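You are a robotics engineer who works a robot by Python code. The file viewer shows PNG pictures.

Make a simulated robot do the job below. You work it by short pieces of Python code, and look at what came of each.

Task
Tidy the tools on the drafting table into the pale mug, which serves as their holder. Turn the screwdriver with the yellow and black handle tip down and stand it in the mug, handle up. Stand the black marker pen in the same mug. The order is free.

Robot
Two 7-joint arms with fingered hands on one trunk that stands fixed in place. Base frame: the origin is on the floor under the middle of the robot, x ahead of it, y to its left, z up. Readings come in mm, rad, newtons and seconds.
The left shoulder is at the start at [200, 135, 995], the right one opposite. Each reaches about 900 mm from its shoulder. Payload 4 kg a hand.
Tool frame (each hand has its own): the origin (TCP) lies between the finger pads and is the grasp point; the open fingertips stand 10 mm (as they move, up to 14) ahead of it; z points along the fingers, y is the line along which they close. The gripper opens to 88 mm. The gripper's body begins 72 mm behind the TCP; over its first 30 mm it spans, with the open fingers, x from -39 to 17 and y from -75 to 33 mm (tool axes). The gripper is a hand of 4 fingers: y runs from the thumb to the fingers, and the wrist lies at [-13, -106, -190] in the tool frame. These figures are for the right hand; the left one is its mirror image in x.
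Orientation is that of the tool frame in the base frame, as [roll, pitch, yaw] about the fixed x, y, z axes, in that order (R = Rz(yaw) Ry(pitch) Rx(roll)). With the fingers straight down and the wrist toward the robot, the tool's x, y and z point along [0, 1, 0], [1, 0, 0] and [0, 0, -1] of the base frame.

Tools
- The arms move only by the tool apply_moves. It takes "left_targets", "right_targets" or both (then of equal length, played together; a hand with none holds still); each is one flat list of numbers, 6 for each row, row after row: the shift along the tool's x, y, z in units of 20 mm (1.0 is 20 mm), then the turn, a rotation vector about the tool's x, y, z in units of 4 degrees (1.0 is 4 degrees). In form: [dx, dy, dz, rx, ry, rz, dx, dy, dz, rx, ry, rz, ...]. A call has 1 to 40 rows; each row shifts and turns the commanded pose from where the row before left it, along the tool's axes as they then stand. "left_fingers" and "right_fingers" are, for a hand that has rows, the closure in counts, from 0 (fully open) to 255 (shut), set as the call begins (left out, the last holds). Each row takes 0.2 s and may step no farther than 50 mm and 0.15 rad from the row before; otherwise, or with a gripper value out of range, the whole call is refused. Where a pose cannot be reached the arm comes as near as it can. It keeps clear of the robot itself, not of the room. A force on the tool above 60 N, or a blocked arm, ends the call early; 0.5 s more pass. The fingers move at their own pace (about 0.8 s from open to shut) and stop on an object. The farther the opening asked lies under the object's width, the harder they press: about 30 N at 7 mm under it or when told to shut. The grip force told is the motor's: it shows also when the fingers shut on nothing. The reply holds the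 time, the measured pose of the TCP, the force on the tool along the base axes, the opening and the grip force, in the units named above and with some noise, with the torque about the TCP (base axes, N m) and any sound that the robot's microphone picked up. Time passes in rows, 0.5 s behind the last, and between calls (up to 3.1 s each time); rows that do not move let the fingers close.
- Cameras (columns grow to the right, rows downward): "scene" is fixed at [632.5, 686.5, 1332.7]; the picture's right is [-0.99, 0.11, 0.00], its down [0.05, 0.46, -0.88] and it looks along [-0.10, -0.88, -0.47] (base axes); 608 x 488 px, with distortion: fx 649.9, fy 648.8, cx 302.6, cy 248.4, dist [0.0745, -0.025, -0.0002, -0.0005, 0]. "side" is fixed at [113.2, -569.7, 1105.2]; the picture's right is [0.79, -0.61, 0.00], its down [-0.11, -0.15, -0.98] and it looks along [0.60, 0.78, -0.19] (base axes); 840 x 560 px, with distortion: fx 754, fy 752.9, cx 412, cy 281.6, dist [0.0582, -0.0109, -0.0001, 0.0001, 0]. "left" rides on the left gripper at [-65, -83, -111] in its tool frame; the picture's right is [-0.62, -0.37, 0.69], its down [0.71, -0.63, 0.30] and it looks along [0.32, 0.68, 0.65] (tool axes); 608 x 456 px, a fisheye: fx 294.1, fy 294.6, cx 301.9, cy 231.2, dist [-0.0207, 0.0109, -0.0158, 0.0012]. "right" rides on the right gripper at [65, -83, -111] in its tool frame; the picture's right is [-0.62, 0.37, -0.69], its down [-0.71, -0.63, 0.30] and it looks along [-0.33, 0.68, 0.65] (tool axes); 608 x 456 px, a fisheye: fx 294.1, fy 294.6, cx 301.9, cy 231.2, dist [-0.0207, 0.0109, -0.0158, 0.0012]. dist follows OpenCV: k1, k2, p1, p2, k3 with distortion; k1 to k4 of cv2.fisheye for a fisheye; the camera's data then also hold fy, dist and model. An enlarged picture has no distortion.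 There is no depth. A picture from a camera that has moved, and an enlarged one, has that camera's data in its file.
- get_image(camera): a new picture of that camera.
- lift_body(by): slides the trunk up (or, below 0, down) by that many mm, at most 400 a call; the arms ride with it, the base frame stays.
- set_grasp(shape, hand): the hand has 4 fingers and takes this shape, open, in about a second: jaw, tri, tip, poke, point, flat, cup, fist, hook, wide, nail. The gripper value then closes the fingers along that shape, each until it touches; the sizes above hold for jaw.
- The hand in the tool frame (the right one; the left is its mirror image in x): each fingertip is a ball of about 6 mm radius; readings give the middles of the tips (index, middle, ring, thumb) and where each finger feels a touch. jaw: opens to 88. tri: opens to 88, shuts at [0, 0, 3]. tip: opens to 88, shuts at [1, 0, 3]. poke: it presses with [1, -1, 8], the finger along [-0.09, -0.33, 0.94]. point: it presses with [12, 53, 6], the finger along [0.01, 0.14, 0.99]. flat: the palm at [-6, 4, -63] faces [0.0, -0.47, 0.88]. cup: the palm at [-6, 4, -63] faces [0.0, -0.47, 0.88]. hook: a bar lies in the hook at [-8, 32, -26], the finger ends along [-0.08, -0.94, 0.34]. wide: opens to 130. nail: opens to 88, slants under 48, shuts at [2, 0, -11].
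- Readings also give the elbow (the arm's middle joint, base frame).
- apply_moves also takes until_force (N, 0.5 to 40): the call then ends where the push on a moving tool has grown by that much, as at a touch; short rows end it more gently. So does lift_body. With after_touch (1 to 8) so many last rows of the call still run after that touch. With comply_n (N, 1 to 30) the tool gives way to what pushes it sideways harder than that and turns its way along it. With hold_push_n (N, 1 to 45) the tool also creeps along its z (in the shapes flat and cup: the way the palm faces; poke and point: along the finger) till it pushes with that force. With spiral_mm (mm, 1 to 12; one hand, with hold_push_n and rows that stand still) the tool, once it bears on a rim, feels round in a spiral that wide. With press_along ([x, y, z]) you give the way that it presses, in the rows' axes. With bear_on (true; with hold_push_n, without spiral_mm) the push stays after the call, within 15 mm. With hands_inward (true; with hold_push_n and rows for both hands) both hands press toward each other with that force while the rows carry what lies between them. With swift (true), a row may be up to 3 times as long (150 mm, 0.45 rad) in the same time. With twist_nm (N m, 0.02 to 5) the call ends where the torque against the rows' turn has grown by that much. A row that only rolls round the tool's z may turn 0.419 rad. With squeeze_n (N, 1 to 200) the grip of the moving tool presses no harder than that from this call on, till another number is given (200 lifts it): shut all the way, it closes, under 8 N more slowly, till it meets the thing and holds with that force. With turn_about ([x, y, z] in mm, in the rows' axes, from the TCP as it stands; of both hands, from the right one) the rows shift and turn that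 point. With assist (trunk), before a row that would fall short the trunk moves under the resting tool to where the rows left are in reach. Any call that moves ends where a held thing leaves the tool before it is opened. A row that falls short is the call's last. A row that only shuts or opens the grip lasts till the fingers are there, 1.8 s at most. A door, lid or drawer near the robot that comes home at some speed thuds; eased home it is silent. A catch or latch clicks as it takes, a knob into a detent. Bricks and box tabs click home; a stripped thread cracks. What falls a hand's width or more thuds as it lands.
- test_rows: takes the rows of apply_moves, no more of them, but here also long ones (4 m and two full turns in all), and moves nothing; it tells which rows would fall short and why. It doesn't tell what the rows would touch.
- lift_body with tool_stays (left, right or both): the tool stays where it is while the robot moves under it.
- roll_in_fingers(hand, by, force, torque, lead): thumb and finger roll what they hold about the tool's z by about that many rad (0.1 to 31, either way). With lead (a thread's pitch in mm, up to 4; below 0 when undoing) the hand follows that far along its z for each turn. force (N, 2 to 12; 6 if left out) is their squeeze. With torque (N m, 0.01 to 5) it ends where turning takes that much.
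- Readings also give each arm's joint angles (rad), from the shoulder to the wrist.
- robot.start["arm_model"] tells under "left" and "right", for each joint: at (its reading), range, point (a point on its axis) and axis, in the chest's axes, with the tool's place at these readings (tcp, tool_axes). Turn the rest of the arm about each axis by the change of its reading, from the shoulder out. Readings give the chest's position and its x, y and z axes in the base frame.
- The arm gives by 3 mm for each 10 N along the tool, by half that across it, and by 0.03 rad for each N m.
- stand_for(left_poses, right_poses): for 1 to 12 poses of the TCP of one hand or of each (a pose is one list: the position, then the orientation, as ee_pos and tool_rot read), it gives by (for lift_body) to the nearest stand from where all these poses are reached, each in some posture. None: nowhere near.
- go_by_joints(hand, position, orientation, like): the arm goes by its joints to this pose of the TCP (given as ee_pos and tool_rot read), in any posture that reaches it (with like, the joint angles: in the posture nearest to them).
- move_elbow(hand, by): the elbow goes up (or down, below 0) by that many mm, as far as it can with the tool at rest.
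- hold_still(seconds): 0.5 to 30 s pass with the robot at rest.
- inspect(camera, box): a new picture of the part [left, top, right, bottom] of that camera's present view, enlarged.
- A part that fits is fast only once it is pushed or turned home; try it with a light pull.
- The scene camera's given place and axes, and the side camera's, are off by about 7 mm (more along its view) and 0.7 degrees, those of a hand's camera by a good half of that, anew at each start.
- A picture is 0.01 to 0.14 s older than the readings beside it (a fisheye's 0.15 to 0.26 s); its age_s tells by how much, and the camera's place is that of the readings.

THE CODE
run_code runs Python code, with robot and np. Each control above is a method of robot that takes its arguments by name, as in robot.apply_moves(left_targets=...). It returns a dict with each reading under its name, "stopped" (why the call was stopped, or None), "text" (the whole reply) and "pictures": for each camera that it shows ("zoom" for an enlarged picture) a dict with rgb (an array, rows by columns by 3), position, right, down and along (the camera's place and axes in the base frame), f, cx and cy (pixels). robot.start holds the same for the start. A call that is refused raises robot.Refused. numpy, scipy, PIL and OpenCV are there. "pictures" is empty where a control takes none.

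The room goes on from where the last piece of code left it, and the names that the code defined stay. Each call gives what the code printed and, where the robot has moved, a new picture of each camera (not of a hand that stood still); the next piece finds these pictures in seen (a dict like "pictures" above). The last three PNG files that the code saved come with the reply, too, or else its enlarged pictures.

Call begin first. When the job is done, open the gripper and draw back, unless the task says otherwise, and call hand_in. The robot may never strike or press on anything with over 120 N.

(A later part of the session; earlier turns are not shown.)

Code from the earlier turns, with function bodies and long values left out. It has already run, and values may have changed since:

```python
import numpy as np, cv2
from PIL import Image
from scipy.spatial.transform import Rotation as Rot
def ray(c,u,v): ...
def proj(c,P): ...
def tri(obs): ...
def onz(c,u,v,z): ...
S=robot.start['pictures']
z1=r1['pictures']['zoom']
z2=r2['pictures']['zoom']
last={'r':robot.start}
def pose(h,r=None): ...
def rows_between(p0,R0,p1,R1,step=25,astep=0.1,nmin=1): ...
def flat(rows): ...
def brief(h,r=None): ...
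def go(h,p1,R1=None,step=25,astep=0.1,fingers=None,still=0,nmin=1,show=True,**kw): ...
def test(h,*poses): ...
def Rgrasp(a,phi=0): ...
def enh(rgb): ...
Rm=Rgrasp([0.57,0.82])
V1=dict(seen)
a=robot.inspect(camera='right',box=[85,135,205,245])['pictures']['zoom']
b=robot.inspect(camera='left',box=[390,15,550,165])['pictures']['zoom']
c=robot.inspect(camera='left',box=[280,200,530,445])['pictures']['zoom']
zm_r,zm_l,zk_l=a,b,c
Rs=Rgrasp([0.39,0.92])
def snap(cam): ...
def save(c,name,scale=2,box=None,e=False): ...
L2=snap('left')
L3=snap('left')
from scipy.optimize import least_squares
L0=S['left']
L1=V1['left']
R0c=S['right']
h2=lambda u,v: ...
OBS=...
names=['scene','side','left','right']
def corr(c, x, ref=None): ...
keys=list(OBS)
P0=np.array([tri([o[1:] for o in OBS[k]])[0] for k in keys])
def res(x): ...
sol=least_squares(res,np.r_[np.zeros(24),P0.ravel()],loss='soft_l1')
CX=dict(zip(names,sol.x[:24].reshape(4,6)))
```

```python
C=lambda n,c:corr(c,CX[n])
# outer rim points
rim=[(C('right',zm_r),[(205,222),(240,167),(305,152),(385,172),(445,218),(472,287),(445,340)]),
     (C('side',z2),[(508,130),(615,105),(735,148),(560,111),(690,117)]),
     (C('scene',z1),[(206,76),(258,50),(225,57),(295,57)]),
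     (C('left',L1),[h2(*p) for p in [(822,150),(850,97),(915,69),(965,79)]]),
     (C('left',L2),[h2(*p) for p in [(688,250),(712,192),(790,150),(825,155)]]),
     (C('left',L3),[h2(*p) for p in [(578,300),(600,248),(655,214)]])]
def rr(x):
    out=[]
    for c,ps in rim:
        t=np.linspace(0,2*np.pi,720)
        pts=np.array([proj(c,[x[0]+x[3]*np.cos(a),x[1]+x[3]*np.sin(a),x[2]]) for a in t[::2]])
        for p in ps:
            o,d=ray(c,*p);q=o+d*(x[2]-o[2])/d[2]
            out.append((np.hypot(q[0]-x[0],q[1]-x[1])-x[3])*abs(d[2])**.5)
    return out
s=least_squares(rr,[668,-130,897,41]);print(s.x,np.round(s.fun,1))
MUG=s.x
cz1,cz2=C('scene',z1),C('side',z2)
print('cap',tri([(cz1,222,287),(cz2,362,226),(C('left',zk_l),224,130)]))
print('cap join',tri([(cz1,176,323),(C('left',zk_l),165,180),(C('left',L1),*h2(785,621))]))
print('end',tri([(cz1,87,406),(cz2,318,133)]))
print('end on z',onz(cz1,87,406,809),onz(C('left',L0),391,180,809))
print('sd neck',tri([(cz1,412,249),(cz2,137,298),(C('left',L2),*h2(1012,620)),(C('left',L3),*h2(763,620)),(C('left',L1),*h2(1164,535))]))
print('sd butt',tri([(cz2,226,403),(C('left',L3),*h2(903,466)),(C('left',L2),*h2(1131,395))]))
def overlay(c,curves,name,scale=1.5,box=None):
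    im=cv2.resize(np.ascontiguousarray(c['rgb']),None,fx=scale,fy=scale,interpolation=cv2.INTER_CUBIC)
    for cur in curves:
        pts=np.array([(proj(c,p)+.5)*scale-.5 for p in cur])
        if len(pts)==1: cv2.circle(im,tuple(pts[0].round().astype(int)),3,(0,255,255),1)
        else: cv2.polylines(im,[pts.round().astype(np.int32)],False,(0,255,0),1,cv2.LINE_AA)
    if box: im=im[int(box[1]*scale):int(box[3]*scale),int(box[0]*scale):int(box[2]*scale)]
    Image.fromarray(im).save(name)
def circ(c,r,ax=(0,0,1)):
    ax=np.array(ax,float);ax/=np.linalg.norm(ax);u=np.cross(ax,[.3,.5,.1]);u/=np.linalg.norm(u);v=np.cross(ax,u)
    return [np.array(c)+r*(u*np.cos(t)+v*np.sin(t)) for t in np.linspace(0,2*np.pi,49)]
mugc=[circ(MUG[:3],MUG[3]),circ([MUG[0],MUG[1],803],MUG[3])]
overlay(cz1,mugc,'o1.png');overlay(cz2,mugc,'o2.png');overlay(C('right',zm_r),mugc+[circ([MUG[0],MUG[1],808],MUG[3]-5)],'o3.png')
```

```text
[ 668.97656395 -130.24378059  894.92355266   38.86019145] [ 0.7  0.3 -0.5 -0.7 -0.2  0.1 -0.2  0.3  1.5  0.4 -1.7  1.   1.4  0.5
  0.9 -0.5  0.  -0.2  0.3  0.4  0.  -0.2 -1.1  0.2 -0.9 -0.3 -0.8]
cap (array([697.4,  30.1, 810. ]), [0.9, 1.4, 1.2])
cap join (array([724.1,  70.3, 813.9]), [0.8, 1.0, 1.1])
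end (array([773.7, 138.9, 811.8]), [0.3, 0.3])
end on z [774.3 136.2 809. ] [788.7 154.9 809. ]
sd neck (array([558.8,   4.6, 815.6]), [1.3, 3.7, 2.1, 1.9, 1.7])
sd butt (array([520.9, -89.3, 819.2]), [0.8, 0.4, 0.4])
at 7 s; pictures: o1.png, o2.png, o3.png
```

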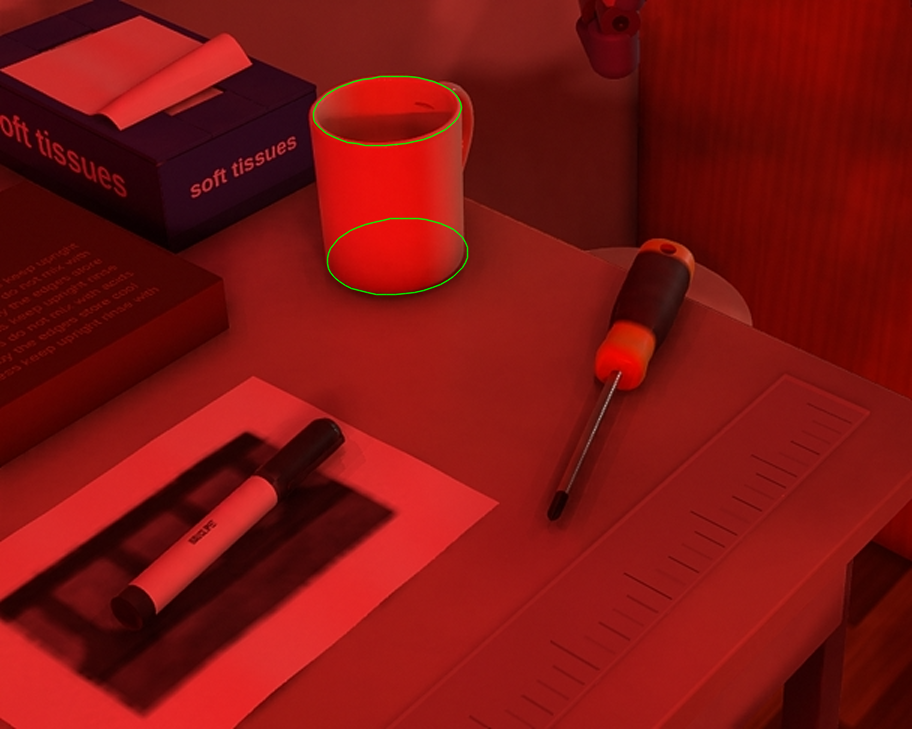

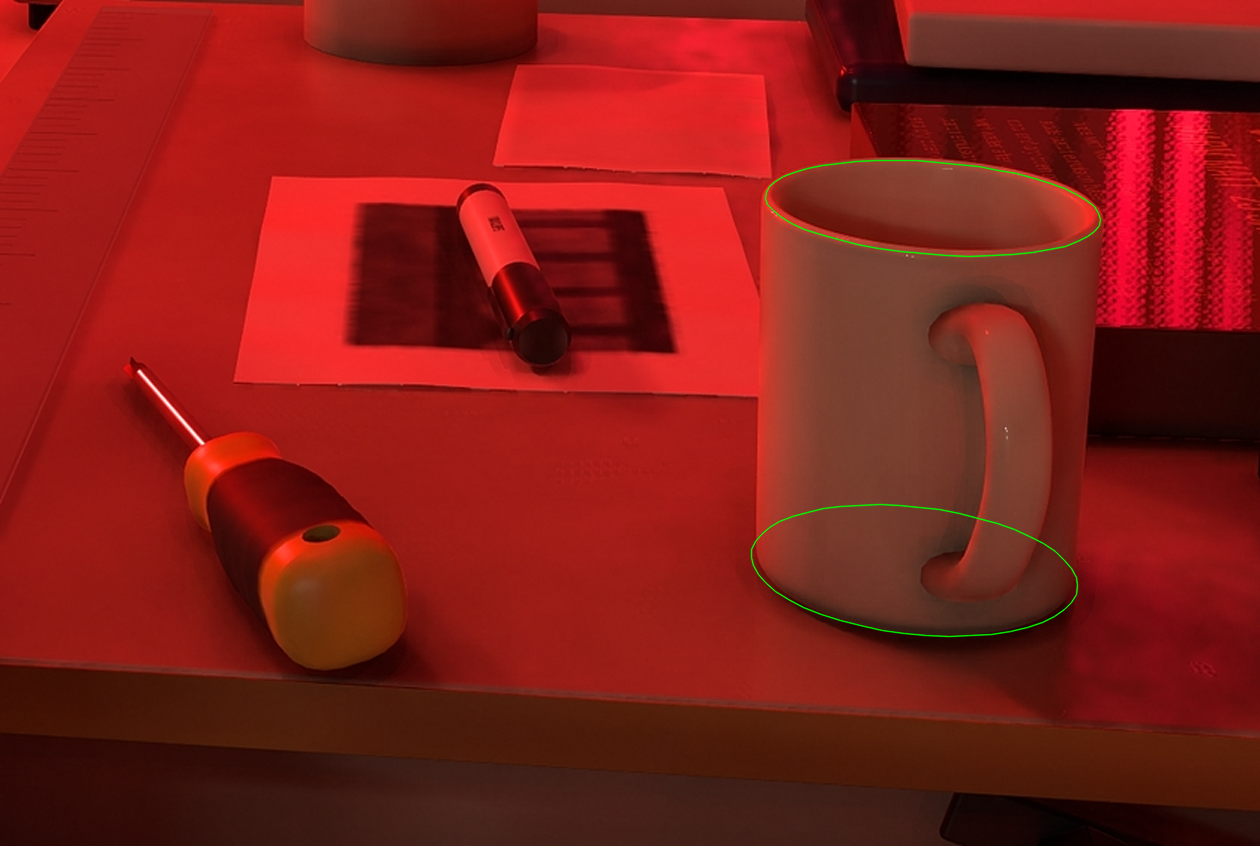

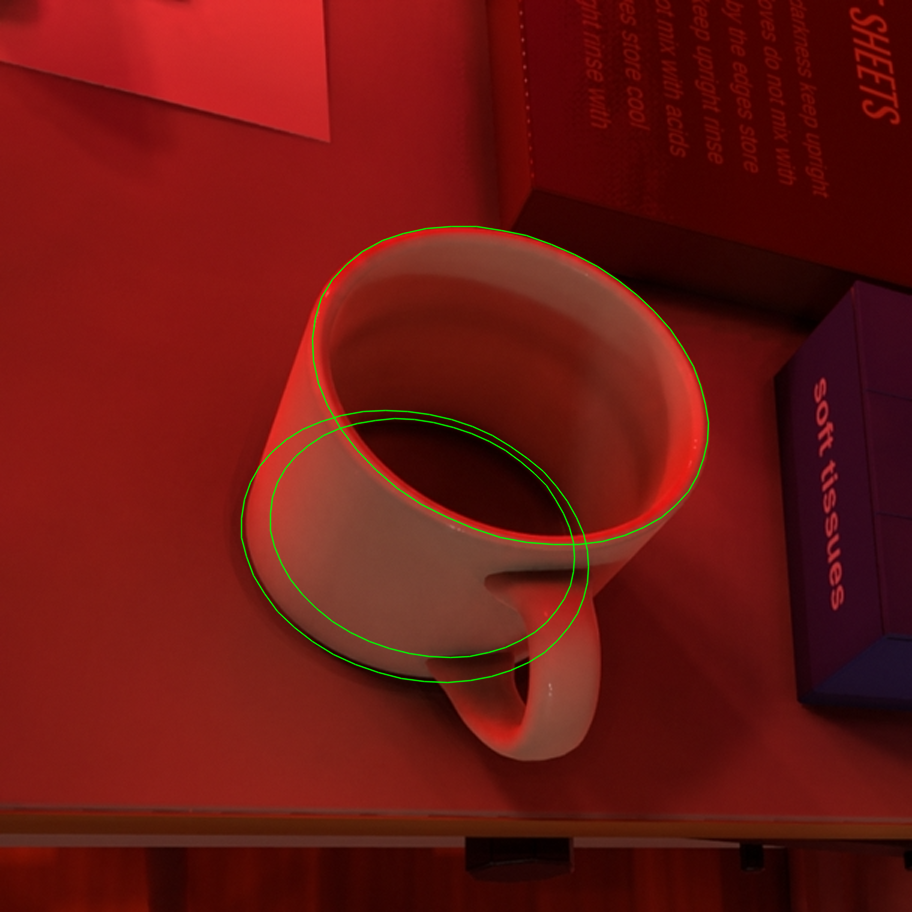

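```python
go('left',[640,30,950],Rm)
ims=[]
for sh in ['tri','tip','nail','jaw']:
    r=robot.set_grasp(shape=sh,hand='left');last['r']=r
    print(sh,'open',r['left_fingertips'],r['left_grip_width'])
    for f in (150,200):
        r=robot.apply_moves(left_targets=[0]*6*3,left_fingers=f);last['r']=r
        print(sh,f,r['left_fingertips'],r['left_grip_width'])
    z=robot.inspect(camera='side',box=[350,140,550,320])['pictures']['zoom']['rgb']
    z_=robot.inspect(camera='scene',box=[130,160,300,330])['pictures']['zoom']['rgb']
    ims.append(np.hstack([cv2.resize(enh(z),(400,360)),cv2.resize(enh(z_),(360,360))]))
Image.fromarray(np.vstack([np.hstack(ims[:2]),np.hstack(ims[2:])])).save('shapes.png')
```

```text
t 8.7 stop None | {'ee_pos': [637.7, 28.6, 951.0], 'tool_rot': [-3.133, 0.007, 0.962], 'force': [-0.6, 0.6, -0.1], 'moment': [0.01, -0.03, -0.01], 'grip_width': 87.6, 'finger_force': 0.1, 'shape': 'jaw', 'fingertips': [[-4.9, 49.4, 1.9], [8.9, 50.0, 3.2], [23.6, 50.0, 0.1], [0.7, -50.1, 0.8]], 'joint angles': [-0.431, 0.211, -0.374, 2.15, 1.079, 0.435, -1.44], 'elbow': [305.2, 101.8, 1341.4]}
tri open [[-6.5, 48.7, 1.2], [6.9, 49.6, 3.0], [20.8, -6.7, -42.2], [0.7, -50.1, 0.8]] 86.3
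tri 150 [[-6.5, 24.2, 3.2], [7.0, 23.6, 3.0], [20.3, -6.1, -46.5], [-0.3, -24.3, 1.8]] 35.6
tri 200 [[-7.4, 13.9, 2.2], [7.0, 15.1, 2.5], [20.7, -6.1, -46.8], [0.1, -15.0, 2.2]] 17.6
tip open [[-1.2, 48.5, 2.1], [6.9, -3.5, -37.9], [20.7, -6.1, -46.8], [0.0, -49.4, 0.5]] 77.3
tip 150 [[-0.3, 24.5, 3.5], [7.1, -3.5, -40.1], [21.3, -6.2, -46.9], [0.2, -24.9, 2.9]] 35.8
tip 200 [[-0.4, 15.6, 3.1], [6.9, -3.0, -39.1], [21.3, -6.2, -46.9], [0.8, -15.1, 2.8]] 18.7
nail open [[-0.4, 48.8, 2.1], [6.9, -3.0, -39.1], [21.3, -6.2, -46.9], [0.4, -48.5, 2.0]] 87.4
nail 150 [[-0.9, 23.0, -10.0], [6.9, -3.0, -39.1], [21.3, -6.2, -46.9], [-1.4, -24.3, -12.0]] 36.1
nail 200 [[-1.8, 15.2, -10.1], [6.9, -3.0, -39.1], [21.3, -6.2, -46.9], [-1.9, -16.1, -10.6]] 18.7
jaw open [[-5.2, 47.2, 2.5], [10.1, 48.7, 3.2], [22.7, 43.4, 2.4], [-0.7, -48.7, 1.0]] 77.8
jaw 150 [[-5.4, 23.6, 3.2], [9.4, 23.8, 3.6], [24.0, 24.8, 0.1], [0.1, -24.7, 2.3]] 36.2
jaw 200 [[-5.1, 15.0, 2.5], [9.0, 15.3, 3.5], [23.5, 16.3, -0.4], [-0.3, -16.8, 1.3]] 19.7
at 25 s; pictures: scene, left, side, shapes.png
```

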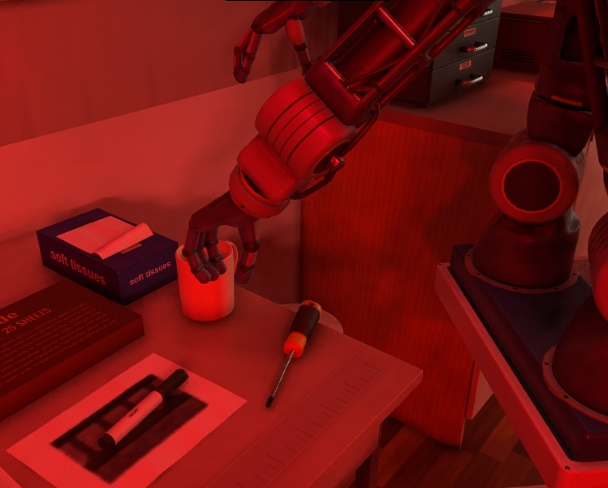

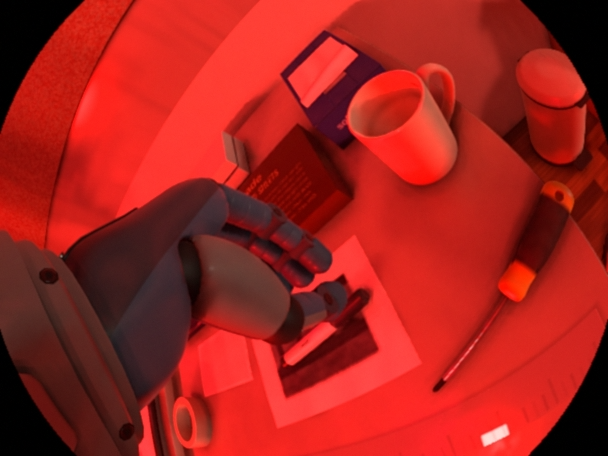

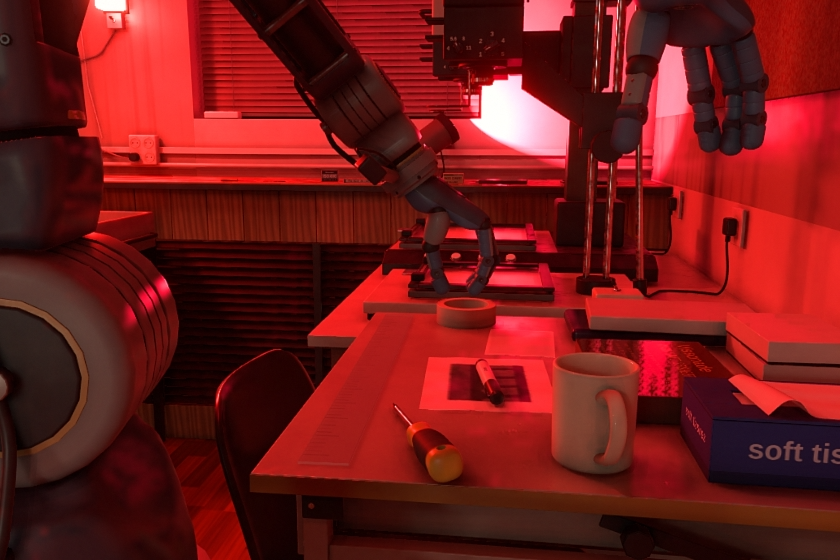

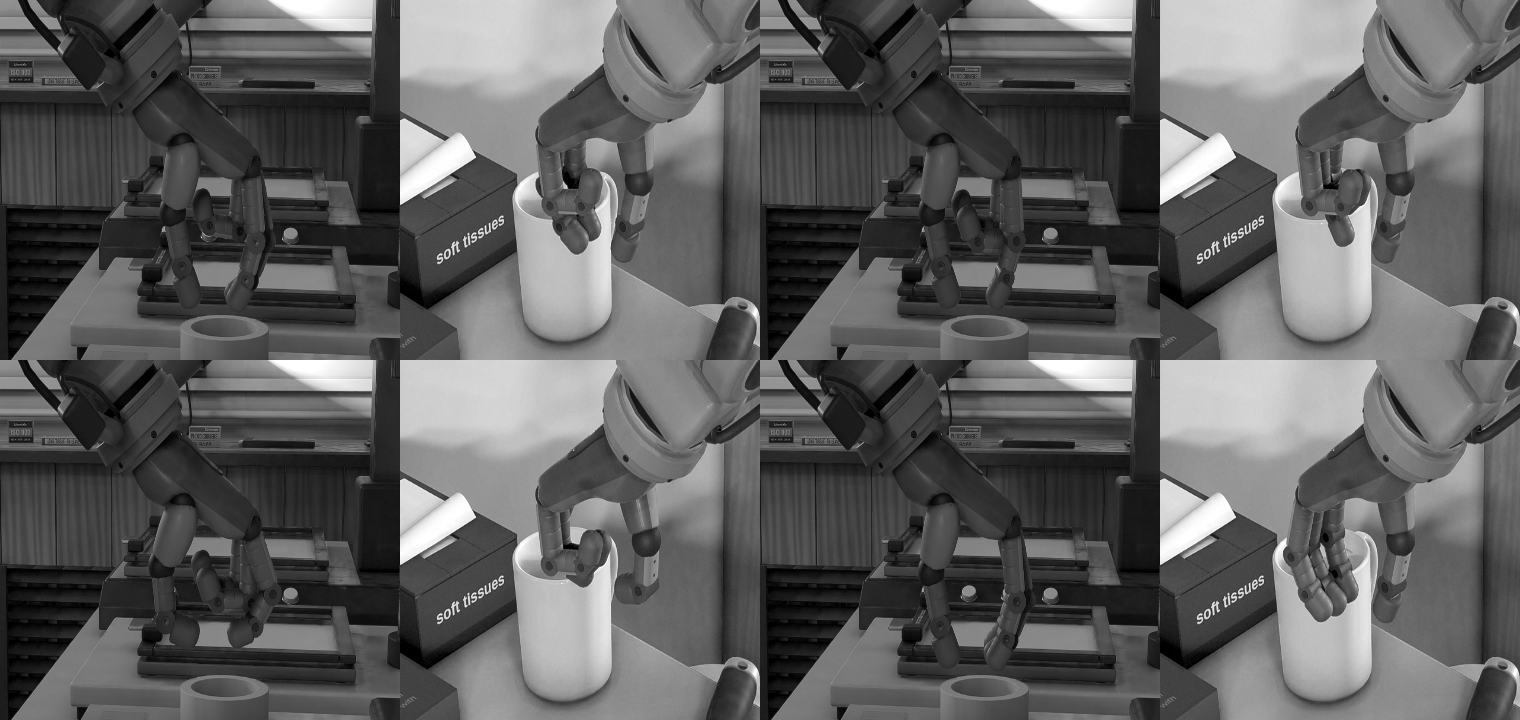

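```python
mk0=np.array([697.4,30.1,809.7]);mk1=np.array([774,138.5,809]);am=(mk1-mk0)/np.linalg.norm(mk1-mk0)
PHI=15
Rg=Rgrasp(am,PHI)
def Rhold(hdeg,down,roll=0):
    # tool z toward heading hdeg, pointing 'down' degrees below level; tool x is downward
    h=np.array([np.cos(np.radians(hdeg)),np.sin(np.radians(hdeg)),0]);Z=np.array([0,0,1.]);f=np.radians(down)
    z=h*np.cos(f)-Z*np.sin(f);x=-Z*np.cos(f)-h*np.sin(f)
    return Rot.from_rotvec(h*np.radians(roll)).as_matrix()@np.column_stack([x,np.cross(z,x),z])
r=robot.set_grasp(shape='tri',hand='left');last['r']=r
pg=mk0+am*18
print(pg)
for hd in(-125,-110):
    print(hd);test('left',(pg,Rg),(pg+[0,0,200],Rg),([690,-20,1050],Rhold(hd,15)),([669,-130,1040],Rhold(hd,15)),([669,-130,960],Rhold(hd,15)),([660,-145,920],Rhold(hd,35)))
for hd in(-45,-60):
    print(hd);test('left',([540,-45,816],Rs),([540,-45,1050],Rs),([600,-60,1100],Rhold(hd,10)),([669,-130,1090],Rhold(hd,10)),([669,-130,980],Rhold(hd,10)),([700,-165,940],Rhold(hd,40)))
go('left',pg+[0,0,90],Rg,fingers=125,still=2)
go('left',pg+[0,0,45],Rg,step=15,still=3)
zz=robot.inspect(camera='left',box=[250,220,430,380])['pictures']['zoom']
zs=robot.inspect(camera='side',box=[430,300,560,420])['pictures']['zoom']
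zc=robot.inspect(camera='scene',box=[90,300,250,460])['pictures']['zoom']
```

```text
[707.78760564  44.79995368 809.6050741 ]
-125
every row is in reach
left fingertips at the last pose, as now bent (base frame): [[699.0, -177.0, 923.0], [704.0, -171.0, 912.0], [685.0, -102.0, 926.0], [622.0, -117.0, 917.0]]
-110
every row is in reach
left fingertips at the last pose, as now bent (base frame): [[706.0, -166.0, 923.0], [710.0, -159.0, 911.0], [673.0, -97.0, 926.0], [616.0, -129.0, 917.0]]
-45
left hand would fall short: row 4 (row 4: joint 4 at its end (1 is at the shoulder); short by 14.0 mm and 0.349 rad; another posture of the arm reaches the last pose; with assist the robot looks for a place from which the rows are in reach)
left fingertips at the last pose, as now bent (base frame): [[741.0, -135.0, 942.0], [736.0, -128.0, 932.0], [666.0, -135.0, 950.0], [669.0, -200.0, 937.0]]
-60
left hand would fall short: row 4, 5, 6, 7 (row 4: joint 4, 5 at its end (1 is at the shoulder); short by 5.0 mm and 0.14 rad; another posture of the arm reaches the last pose; with assist the robot looks for a place from which the rows are in reach)
left fingertips at the last pose, as now bent (base frame): [[748.0, -146.0, 943.0], [744.0, -138.0, 932.0], [674.0, -127.0, 950.0], [661.0, -190.0, 938.0]]
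t 27.2 stop None | {'ee_pos': [711.3, 47.1, 899.2], 'tool_rot': [3.141, -0.26, 0.96], 'force': [0.2, 0.1, -0.4], 'mean force': [0.13, 0.05, -0.35], 'moment': [-0.02, 0.01, 0.03], 'grip_width': 43.9, 'finger_force': 0.1, 'shape': 'tri', 'fingertips': [[-6.6, 28.0, 2.7], [6.1, 27.2, 3.7], [21.1, -6.6, -46.0], [0.6, -29.4, 1.9]], 'joint angles': [-0.276, 0.407, -0.157, 2.058, 1.628, 0.143, -2.121], 'elbow': [371.8, 93.7, 1309.6]}
t 28.5 stop None | {'ee_pos': [708.6, 43.5, 854.8], 'tool_rot': [3.14, -0.265, 0.958], 'force': [0.4, 0.2, 0.0], 'mean force': [0.18, -0.06, 0.01], 'moment': [0.01, 0.01, -0.03], 'grip_width': 44.4, 'finger_force': 0.1, 'shape': 'tri', 'fingertips': [[-6.6, 28.0, 2.7], [6.1, 27.2, 3.7], [21.1, -6.6, -46.0], [0.6, -29.4, 1.9]], 'joint angles': [-0.469, 0.524, -0.387, 2.096, 2.131, 0.286, -2.566], 'elbow': [395.1, 55.8, 1289.5]}
at 29 s; pictures: scene, left, side, 046_zoom.png, 047_zoom.png, 048_zoom.png
```

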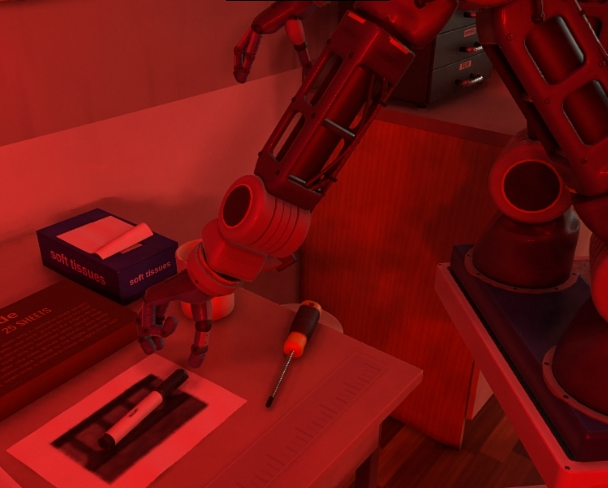

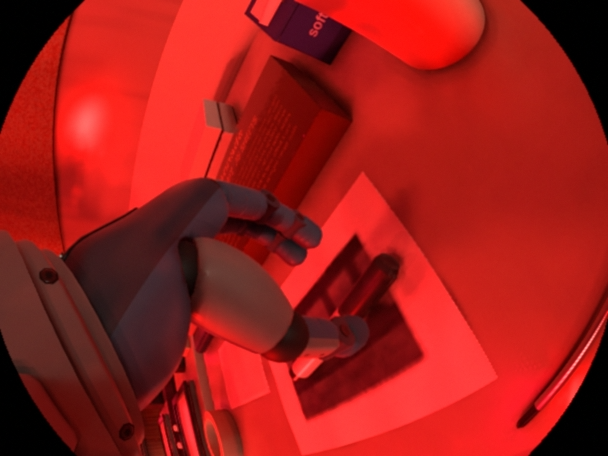

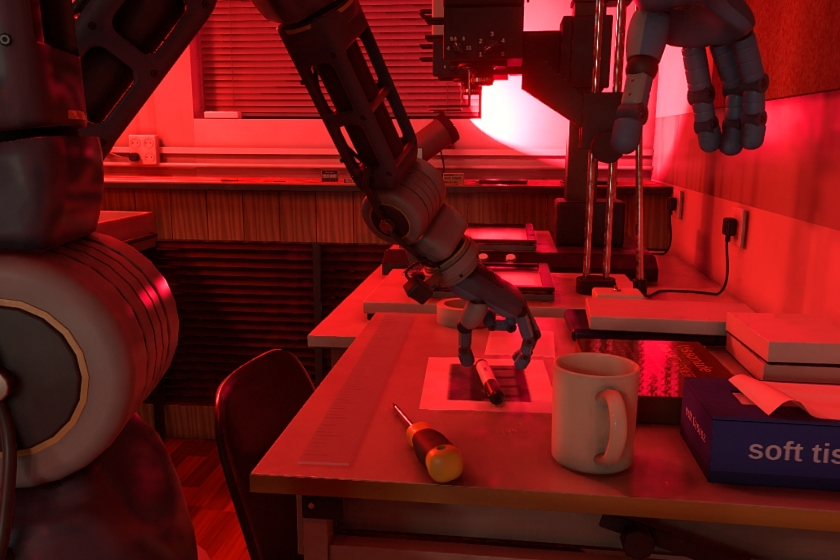

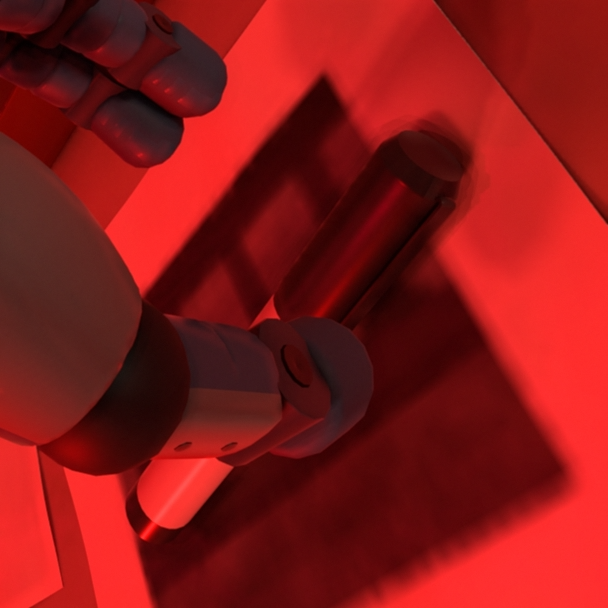

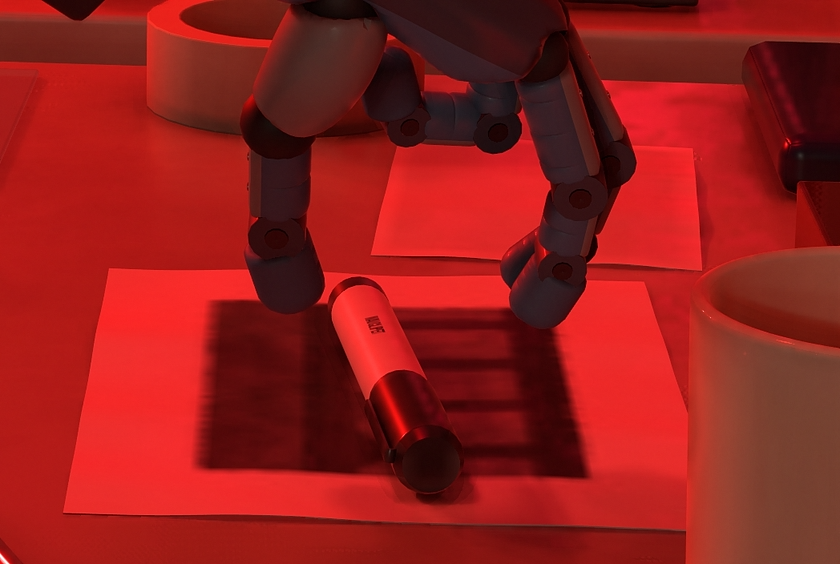

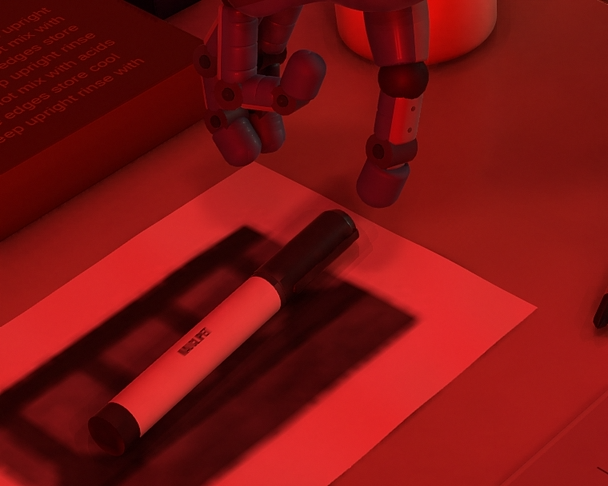

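```python
def tips(h,r=None):
    r=r or last['r'];p,R=pose(h,r);return [p+R@np.array(t) for t in r[h+'_fingertips']]
def cyl(p0,p1,r):
    a=np.array(p1)-p0;return [circ(p0,r,a),circ(p1,r,a),[np.array(p0)+a*t for t in np.linspace(0,1,10)]]
def ball(c,p,r=6):
    return circ(p,r,np.array(p)-c['position'])
T=tips('left');print(np.round(T,1))
for c,n,nm in[(zz,'left','o1.png'),(zs,'side','o2.png'),(zc,'scene','o3.png')]:
    cc=C(n,c);overlay(cc,cyl(mk0,mk1,9)+[ball(cc,t) for t in T]+[[pg]],nm,1.3)
```

```text
[[728.2  22.8 850.5]
 [734.8  33.5 852.9]
 [707.9  54.1 904.7]
 [685.2  61.3 853.1]]
at 29 s; pictures: o1.png, o2.png, o3.png
```

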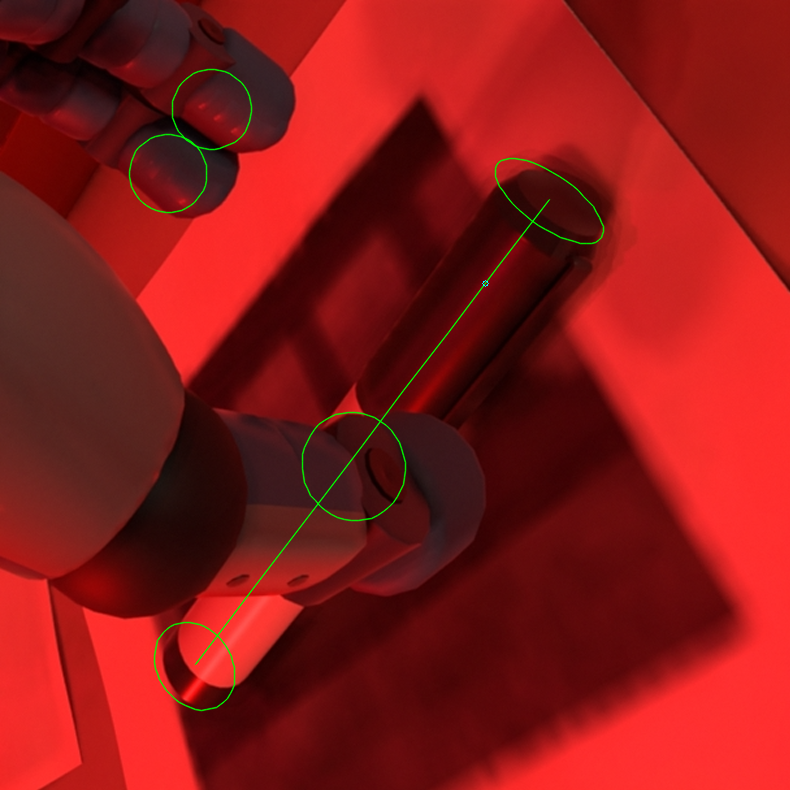

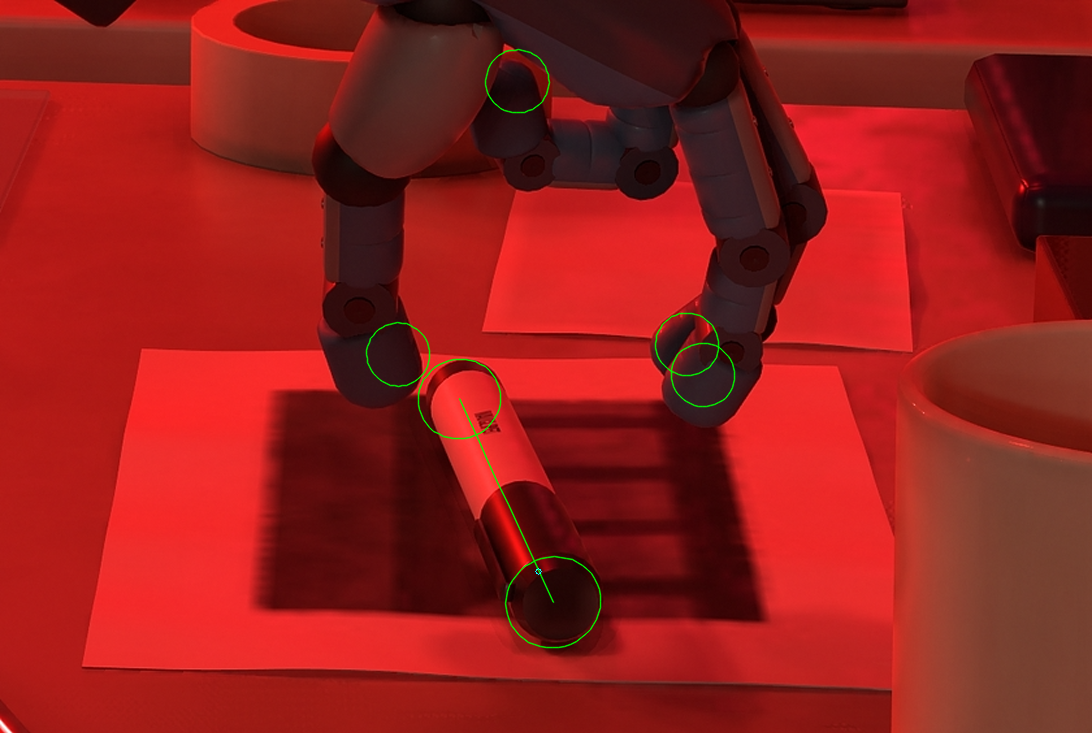

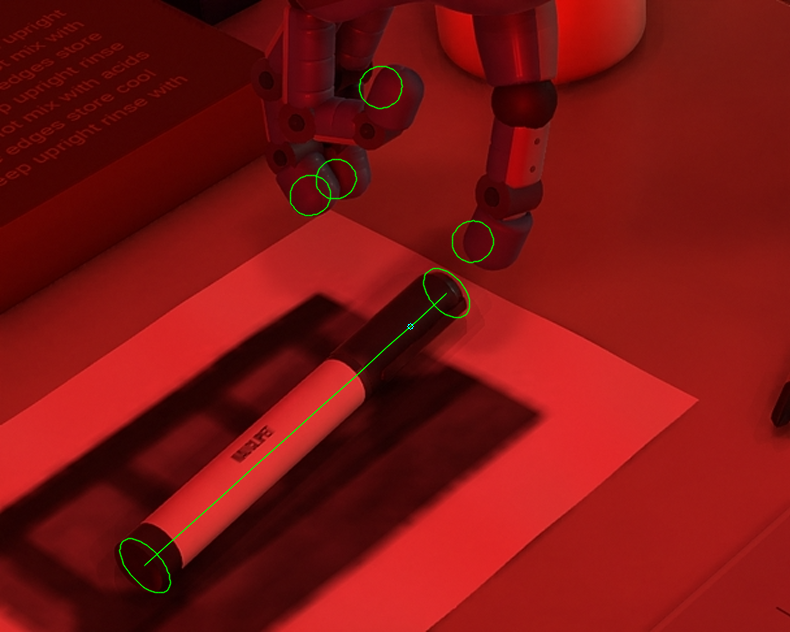

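```python
PHI=6
Rg=Rgrasp(am,PHI)
ym=Rg[:,1]
pg=mk0+am*19-ym*0.5
go('left',[pg[0],pg[1],828],Rg,step=10,astep=0.05,fingers=140,still=2)
go('left',[pg[0],pg[1],822],Rg,step=5,still=2)
r=go('left',[pg[0],pg[1],808],Rg,step=1.5,until_force=2.5)
print(r['text'])
zz=robot.inspect(camera='left',box=[250,220,430,380])['pictures']['zoom']
zs=robot.inspect(camera='side',box=[430,320,560,420])['pictures']['zoom']
```

```text
t 29.9 stop None | {'ee_pos': [707.2, 47.2, 828.7], 'tool_rot': [3.141, -0.103, 0.954], 'force': [-0.8, -0.1, 0.6], 'mean force': [0.05, -0.22, 0.49], 'moment': [0.0, -0.01, 0.01], 'grip_width': 39.4, 'finger_force': 0.0, 'shape': 'tri', 'fingertips': [[-7.1, 24.7, 2.7], [6.9, 26.5, 3.0], [20.9, -5.6, -46.9], [0.1, -26.7, 2.3]], 'joint angles': [-0.25, 0.578, -0.209, 2.056, 1.895, 0.354, -2.346], 'elbow': [422.8, 85.4, 1278.1]}
t 30.8 stop None | {'ee_pos': [707.5, 46.0, 820.8], 'tool_rot': [-3.141, -0.103, 0.954], 'force': [-0.3, 0.4, 0.5], 'mean force': [-0.16, -0.09, -0.38], 'moment': [0.02, -0.03, 0.02], 'grip_width': 39.4, 'finger_force': 0.0, 'shape': 'tri', 'fingertips': [[-7.1, 24.7, 2.7], [6.9, 26.5, 3.0], [20.9, -5.6, -46.9], [0.1, -26.7, 2.3]], 'joint angles': [-0.26, 0.599, -0.22, 2.053, 1.936, 0.365, -2.379], 'elbow': [426.1, 82.9, 1273.5]}
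t 33.1 stop stopped in row 9 (left hand): the force on the tool changed by as much as was asked; the commanded pose now lies on the row's line, as far along as the tool got | {'ee_pos': [707.5, 43.5, 810.1], 'tool_rot': [3.141, -0.105, 0.954], 'force': [0.6, 1.4, 0.6], 'moment': [0.0, -0.04, 0.0], 'grip_width': 39.4, 'finger_force': 0.1, 'shape': 'tri', 'fingertips': [[-7.1, 24.7, 2.7], [6.9, 26.5, 3.0], [20.9, -5.6, -46.9], [0.1, -26.7, 2.3]], 'joint angles': [-0.279, 0.627, -0.239, 2.053, 1.995, 0.386, -2.429], 'elbow': [434.3, 77.6, 1263.1]}
time_s: 33.1
left_ee_pos: [707.5, 43.5, 810.1]
left_tool_rot: [3.141, -0.105, 0.954]
left_force: [0.6, 1.4, 0.6]
left_moment: [0.0, -0.04, 0.0]
left_grip_width: 39.4
left_finger_force: 0.1
left_shape: tri
left_fingertips: [[-7.1, 24.7, 2.7], [6.9, 26.5, 3.0], [20.9, -5.6, -46.9], [0.1, -26.7, 2.3]]
left_joint angles: [-0.279, 0.627, -0.239, 2.053, 1.995, 0.386, -2.429]
left_elbow: [434.3, 77.6, 1263.1]
right_ee_pos: [558.6, -273.4, 1103.3]
right_tool_rot: [-3.138, 0.0, 1.571]
right_force: [-0.8, 0.8, -0.3]
right_moment: [0.03, 0.0, 0.01]
right_grip_width: 87.7
right_finger_force: 0.1
right_shape: jaw
right_fingertips: [[5.0, 48.9, 1.9], [-8.9, 50.1, 3.7], [-22.7, 49.8, -0.6], [-0.1, -50.1, 1.7]]
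right_joint angles: [0.569, -0.166, 0.026, 2.047, 0.48, 0.745, -0.812]
right_elbow: [181.3, -122.7, 1357.3]
left joints allow a turn about the tool's z of: [3.316, -6.283]
trunk travel left (down, up): [-451.0, 319.0]
chest position: [200.9, -0.6, 995.1]
chest axes: [[1.0, 0.0, -0.0013], [0.0, 1.0, 0.0001], [0.0013, -0.0001, 1.0]]
stopped in row 9 (left hand): the force on the tool changed by as much as was asked; the commanded pose now lies on the row's line, as far along as the tool got
at 33 s; pictures: scene, left, side, 053_zoom.png, 054_zoom.png
```

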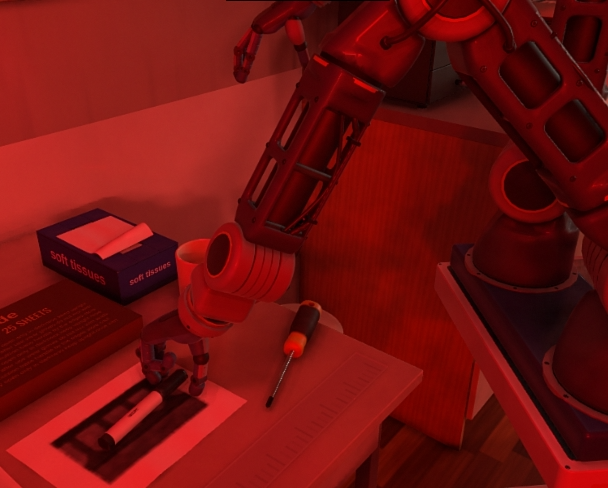

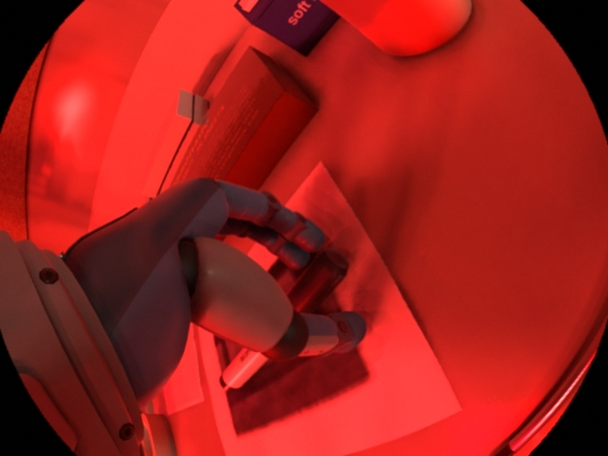

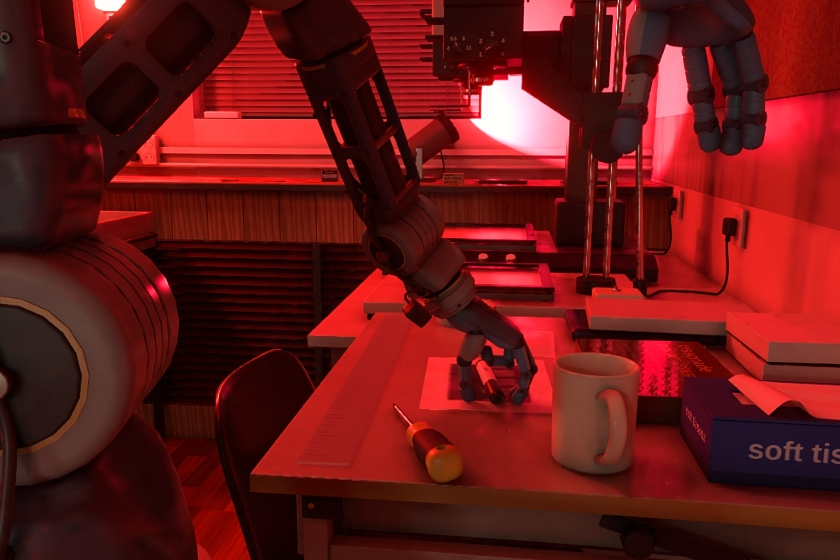

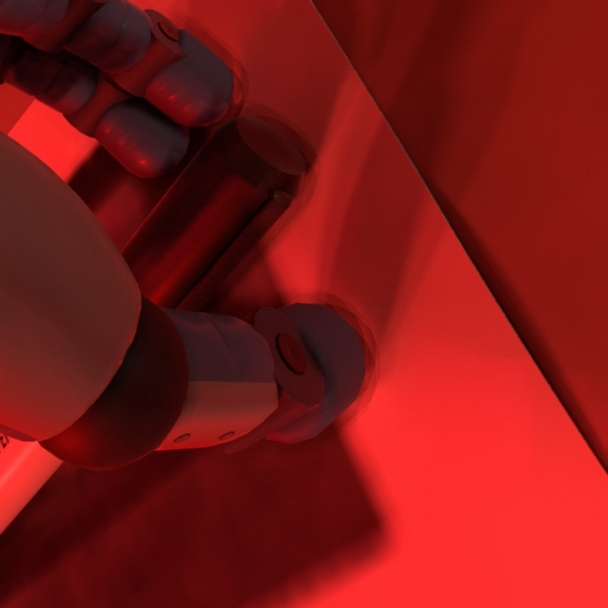

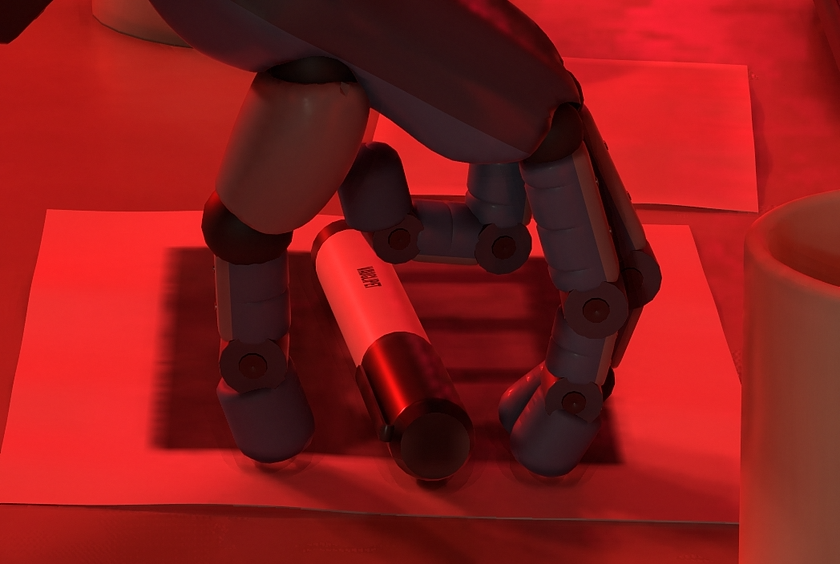

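```python
go('left',[pg[0],pg[1],811.7],Rg,step=5,still=1)
r=robot.apply_moves(left_targets=[0]*6*6,left_fingers=255,squeeze_n=12);last['r']=r;brief('left')
zz=robot.inspect(camera='left',box=[250,220,430,380])['pictures']['zoom']
zs=robot.inspect(camera='side',box=[430,320,560,420])['pictures']['zoom']
```

```text
t 33.8 stop None | {'ee_pos': [708.9, 47.3, 812.4], 'tool_rot': [3.141, -0.105, 0.954], 'force': [-0.5, -0.7, 0.1], 'moment': [0.01, -0.02, 0.01], 'grip_width': 39.9, 'finger_force': 0.1, 'shape': 'tri', 'fingertips': [[-7.8, 26.6, 3.1], [6.9, 26.5, 3.0], [20.9, -5.6, -46.9], [0.1, -26.7, 2.3]], 'joint angles': [-0.271, 0.623, -0.239, 2.053, 1.981, 0.386, -2.423], 'elbow': [433.3, 78.2, 1266.7]}
t 36.0 stop None | {'ee_pos': [708.8, 47.3, 812.6], 'tool_rot': [-3.141, -0.105, 0.954], 'force': [-0.4, 0.8, 0.7], 'mean force': [0.25, -0.07, 0.21], 'moment': [-0.03, 0.01, -0.02], 'grip_width': 14.2, 'finger_force': 11.9, 'shape': 'tri', 'fingertips': [[-5.5, 11.2, 2.9], [7.7, 11.3, 3.6], [21.1, -5.8, -51.8], [0.6, -14.4, 1.9]], 'touch': [[-6.6, 6.9, 3.1], [8.2, 6.7, 4.1], None, [0.1, -11.7, 2.8]], 'joint angles': [-0.271, 0.623, -0.239, 2.053, 1.979, 0.386, -2.421], 'elbow': [433.3, 78.2, 1266.7]}
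at 36 s; pictures: scene, left, side, 058_zoom.png, 059_zoom.png
```

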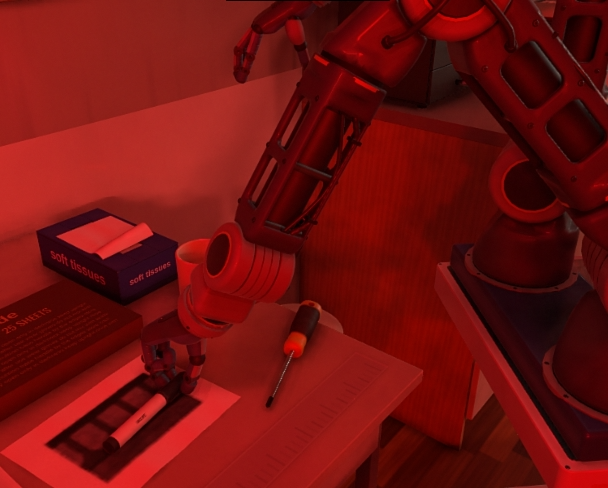

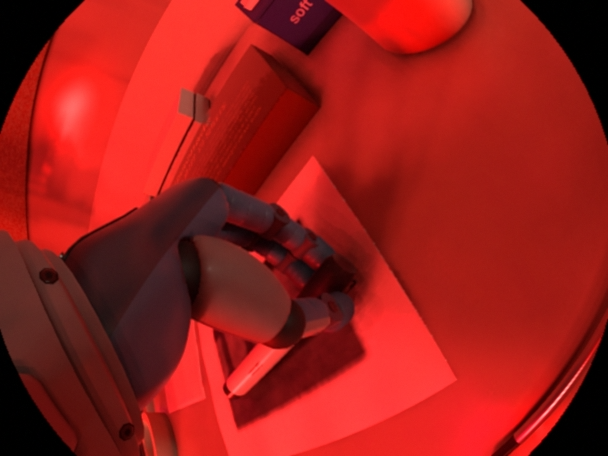

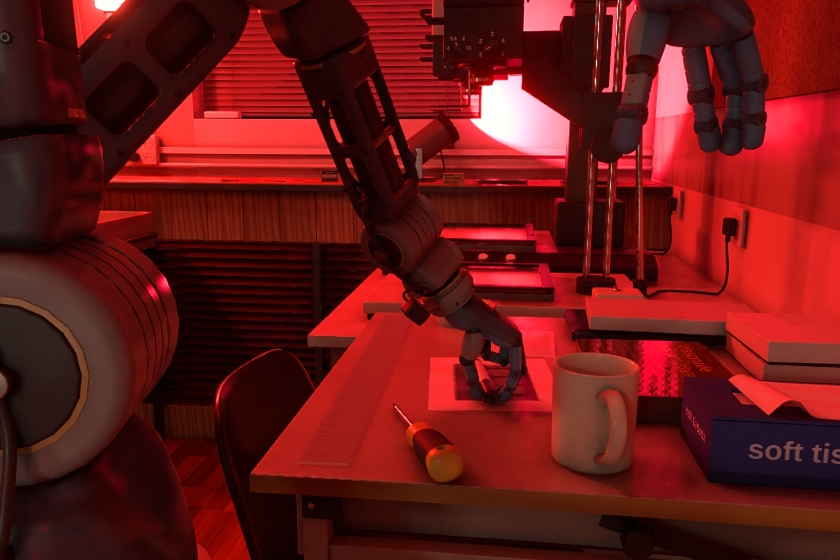

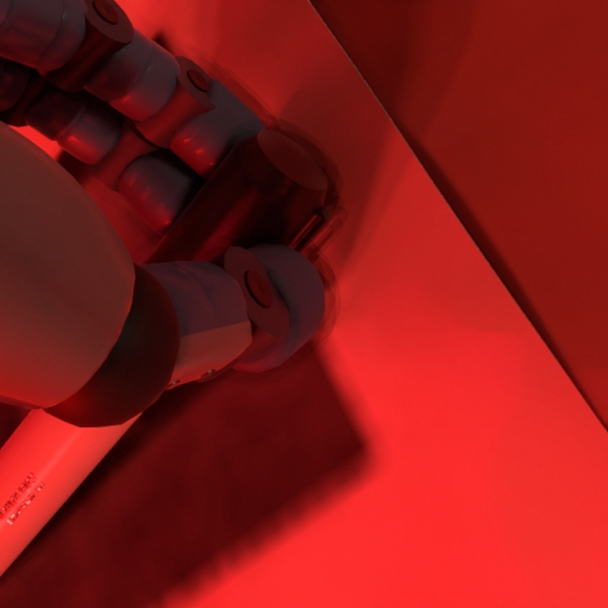

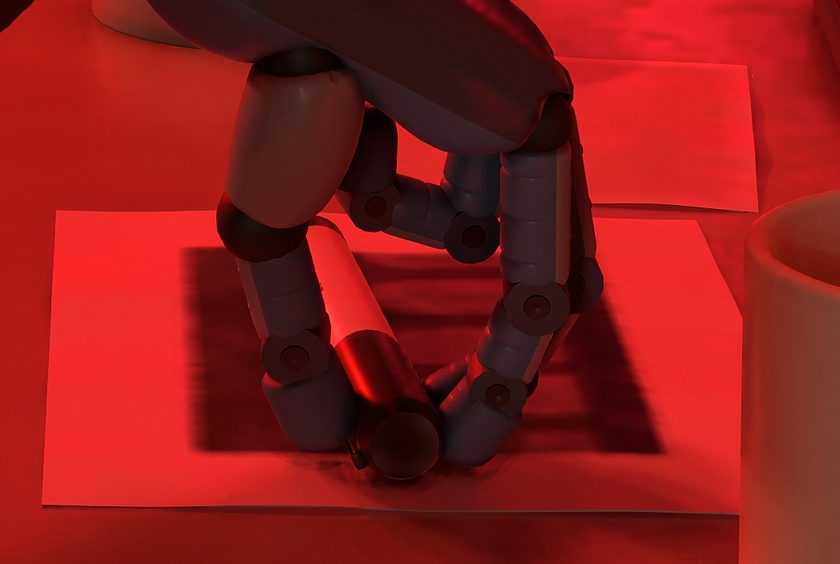

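```python
p,R=pose('left')
go('left',p+[0,0,20],R,step=4)
go('left',p+[0,0,60],R,step=10,still=2)
zz=robot.inspect(camera='left',box=[190,220,430,440])['pictures']['zoom']
zs=robot.inspect(camera='side',box=[410,290,580,420])['pictures']['zoom']
zc=robot.inspect(camera='scene',box=[0,280,260,488])['pictures']['zoom']
```

```text
t 38.7 stop None | {'ee_pos': [708.6, 48.8, 831.5], 'tool_rot': [-3.141, -0.105, 0.954], 'force': [-0.7, 0.1, 0.1], 'moment': [0.01, -0.01, -0.04], 'grip_width': 14.1, 'finger_force': 12.4, 'shape': 'tri', 'fingertips': [[-5.5, 11.2, 2.9], [7.7, 11.3, 3.6], [20.2, -4.2, -54.4], [0.6, -14.4, 1.9]], 'touch': [[-7.2, 7.1, 2.7], [7.9, 6.5, 2.9], None, [-0.3, -10.9, 2.7]], 'joint angles': [-0.243, 0.574, -0.209, 2.047, 1.855, 0.353, -2.309], 'elbow': [421.2, 89.7, 1277.1]}
t 40.1 stop None | {'ee_pos': [705.6, 45.2, 873.2], 'tool_rot': [-3.141, -0.105, 0.954], 'force': [0.2, 0.3, 0.4], 'mean force': [-0.39, -0.23, 0.1], 'moment': [0.0, -0.01, -0.03], 'grip_width': 14.1, 'finger_force': 12.5, 'shape': 'tri', 'fingertips': [[-5.5, 11.2, 2.9], [7.7, 11.3, 3.6], [20.2, -4.2, -54.4], [0.6, -14.4, 1.9]], 'touch': [[-7.3, 7.7, 3.4], [8.2, 6.8, 2.8], None, [-0.2, -10.5, 3.3]], 'joint angles': [-0.236, 0.476, -0.188, 2.037, 1.546, 0.316, -1.997], 'elbow': [391.1, 96.8, 1297.5]}
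at 40 s; pictures: scene, left, side, 063_zoom.png, 064_zoom.png, 065_zoom.png
```

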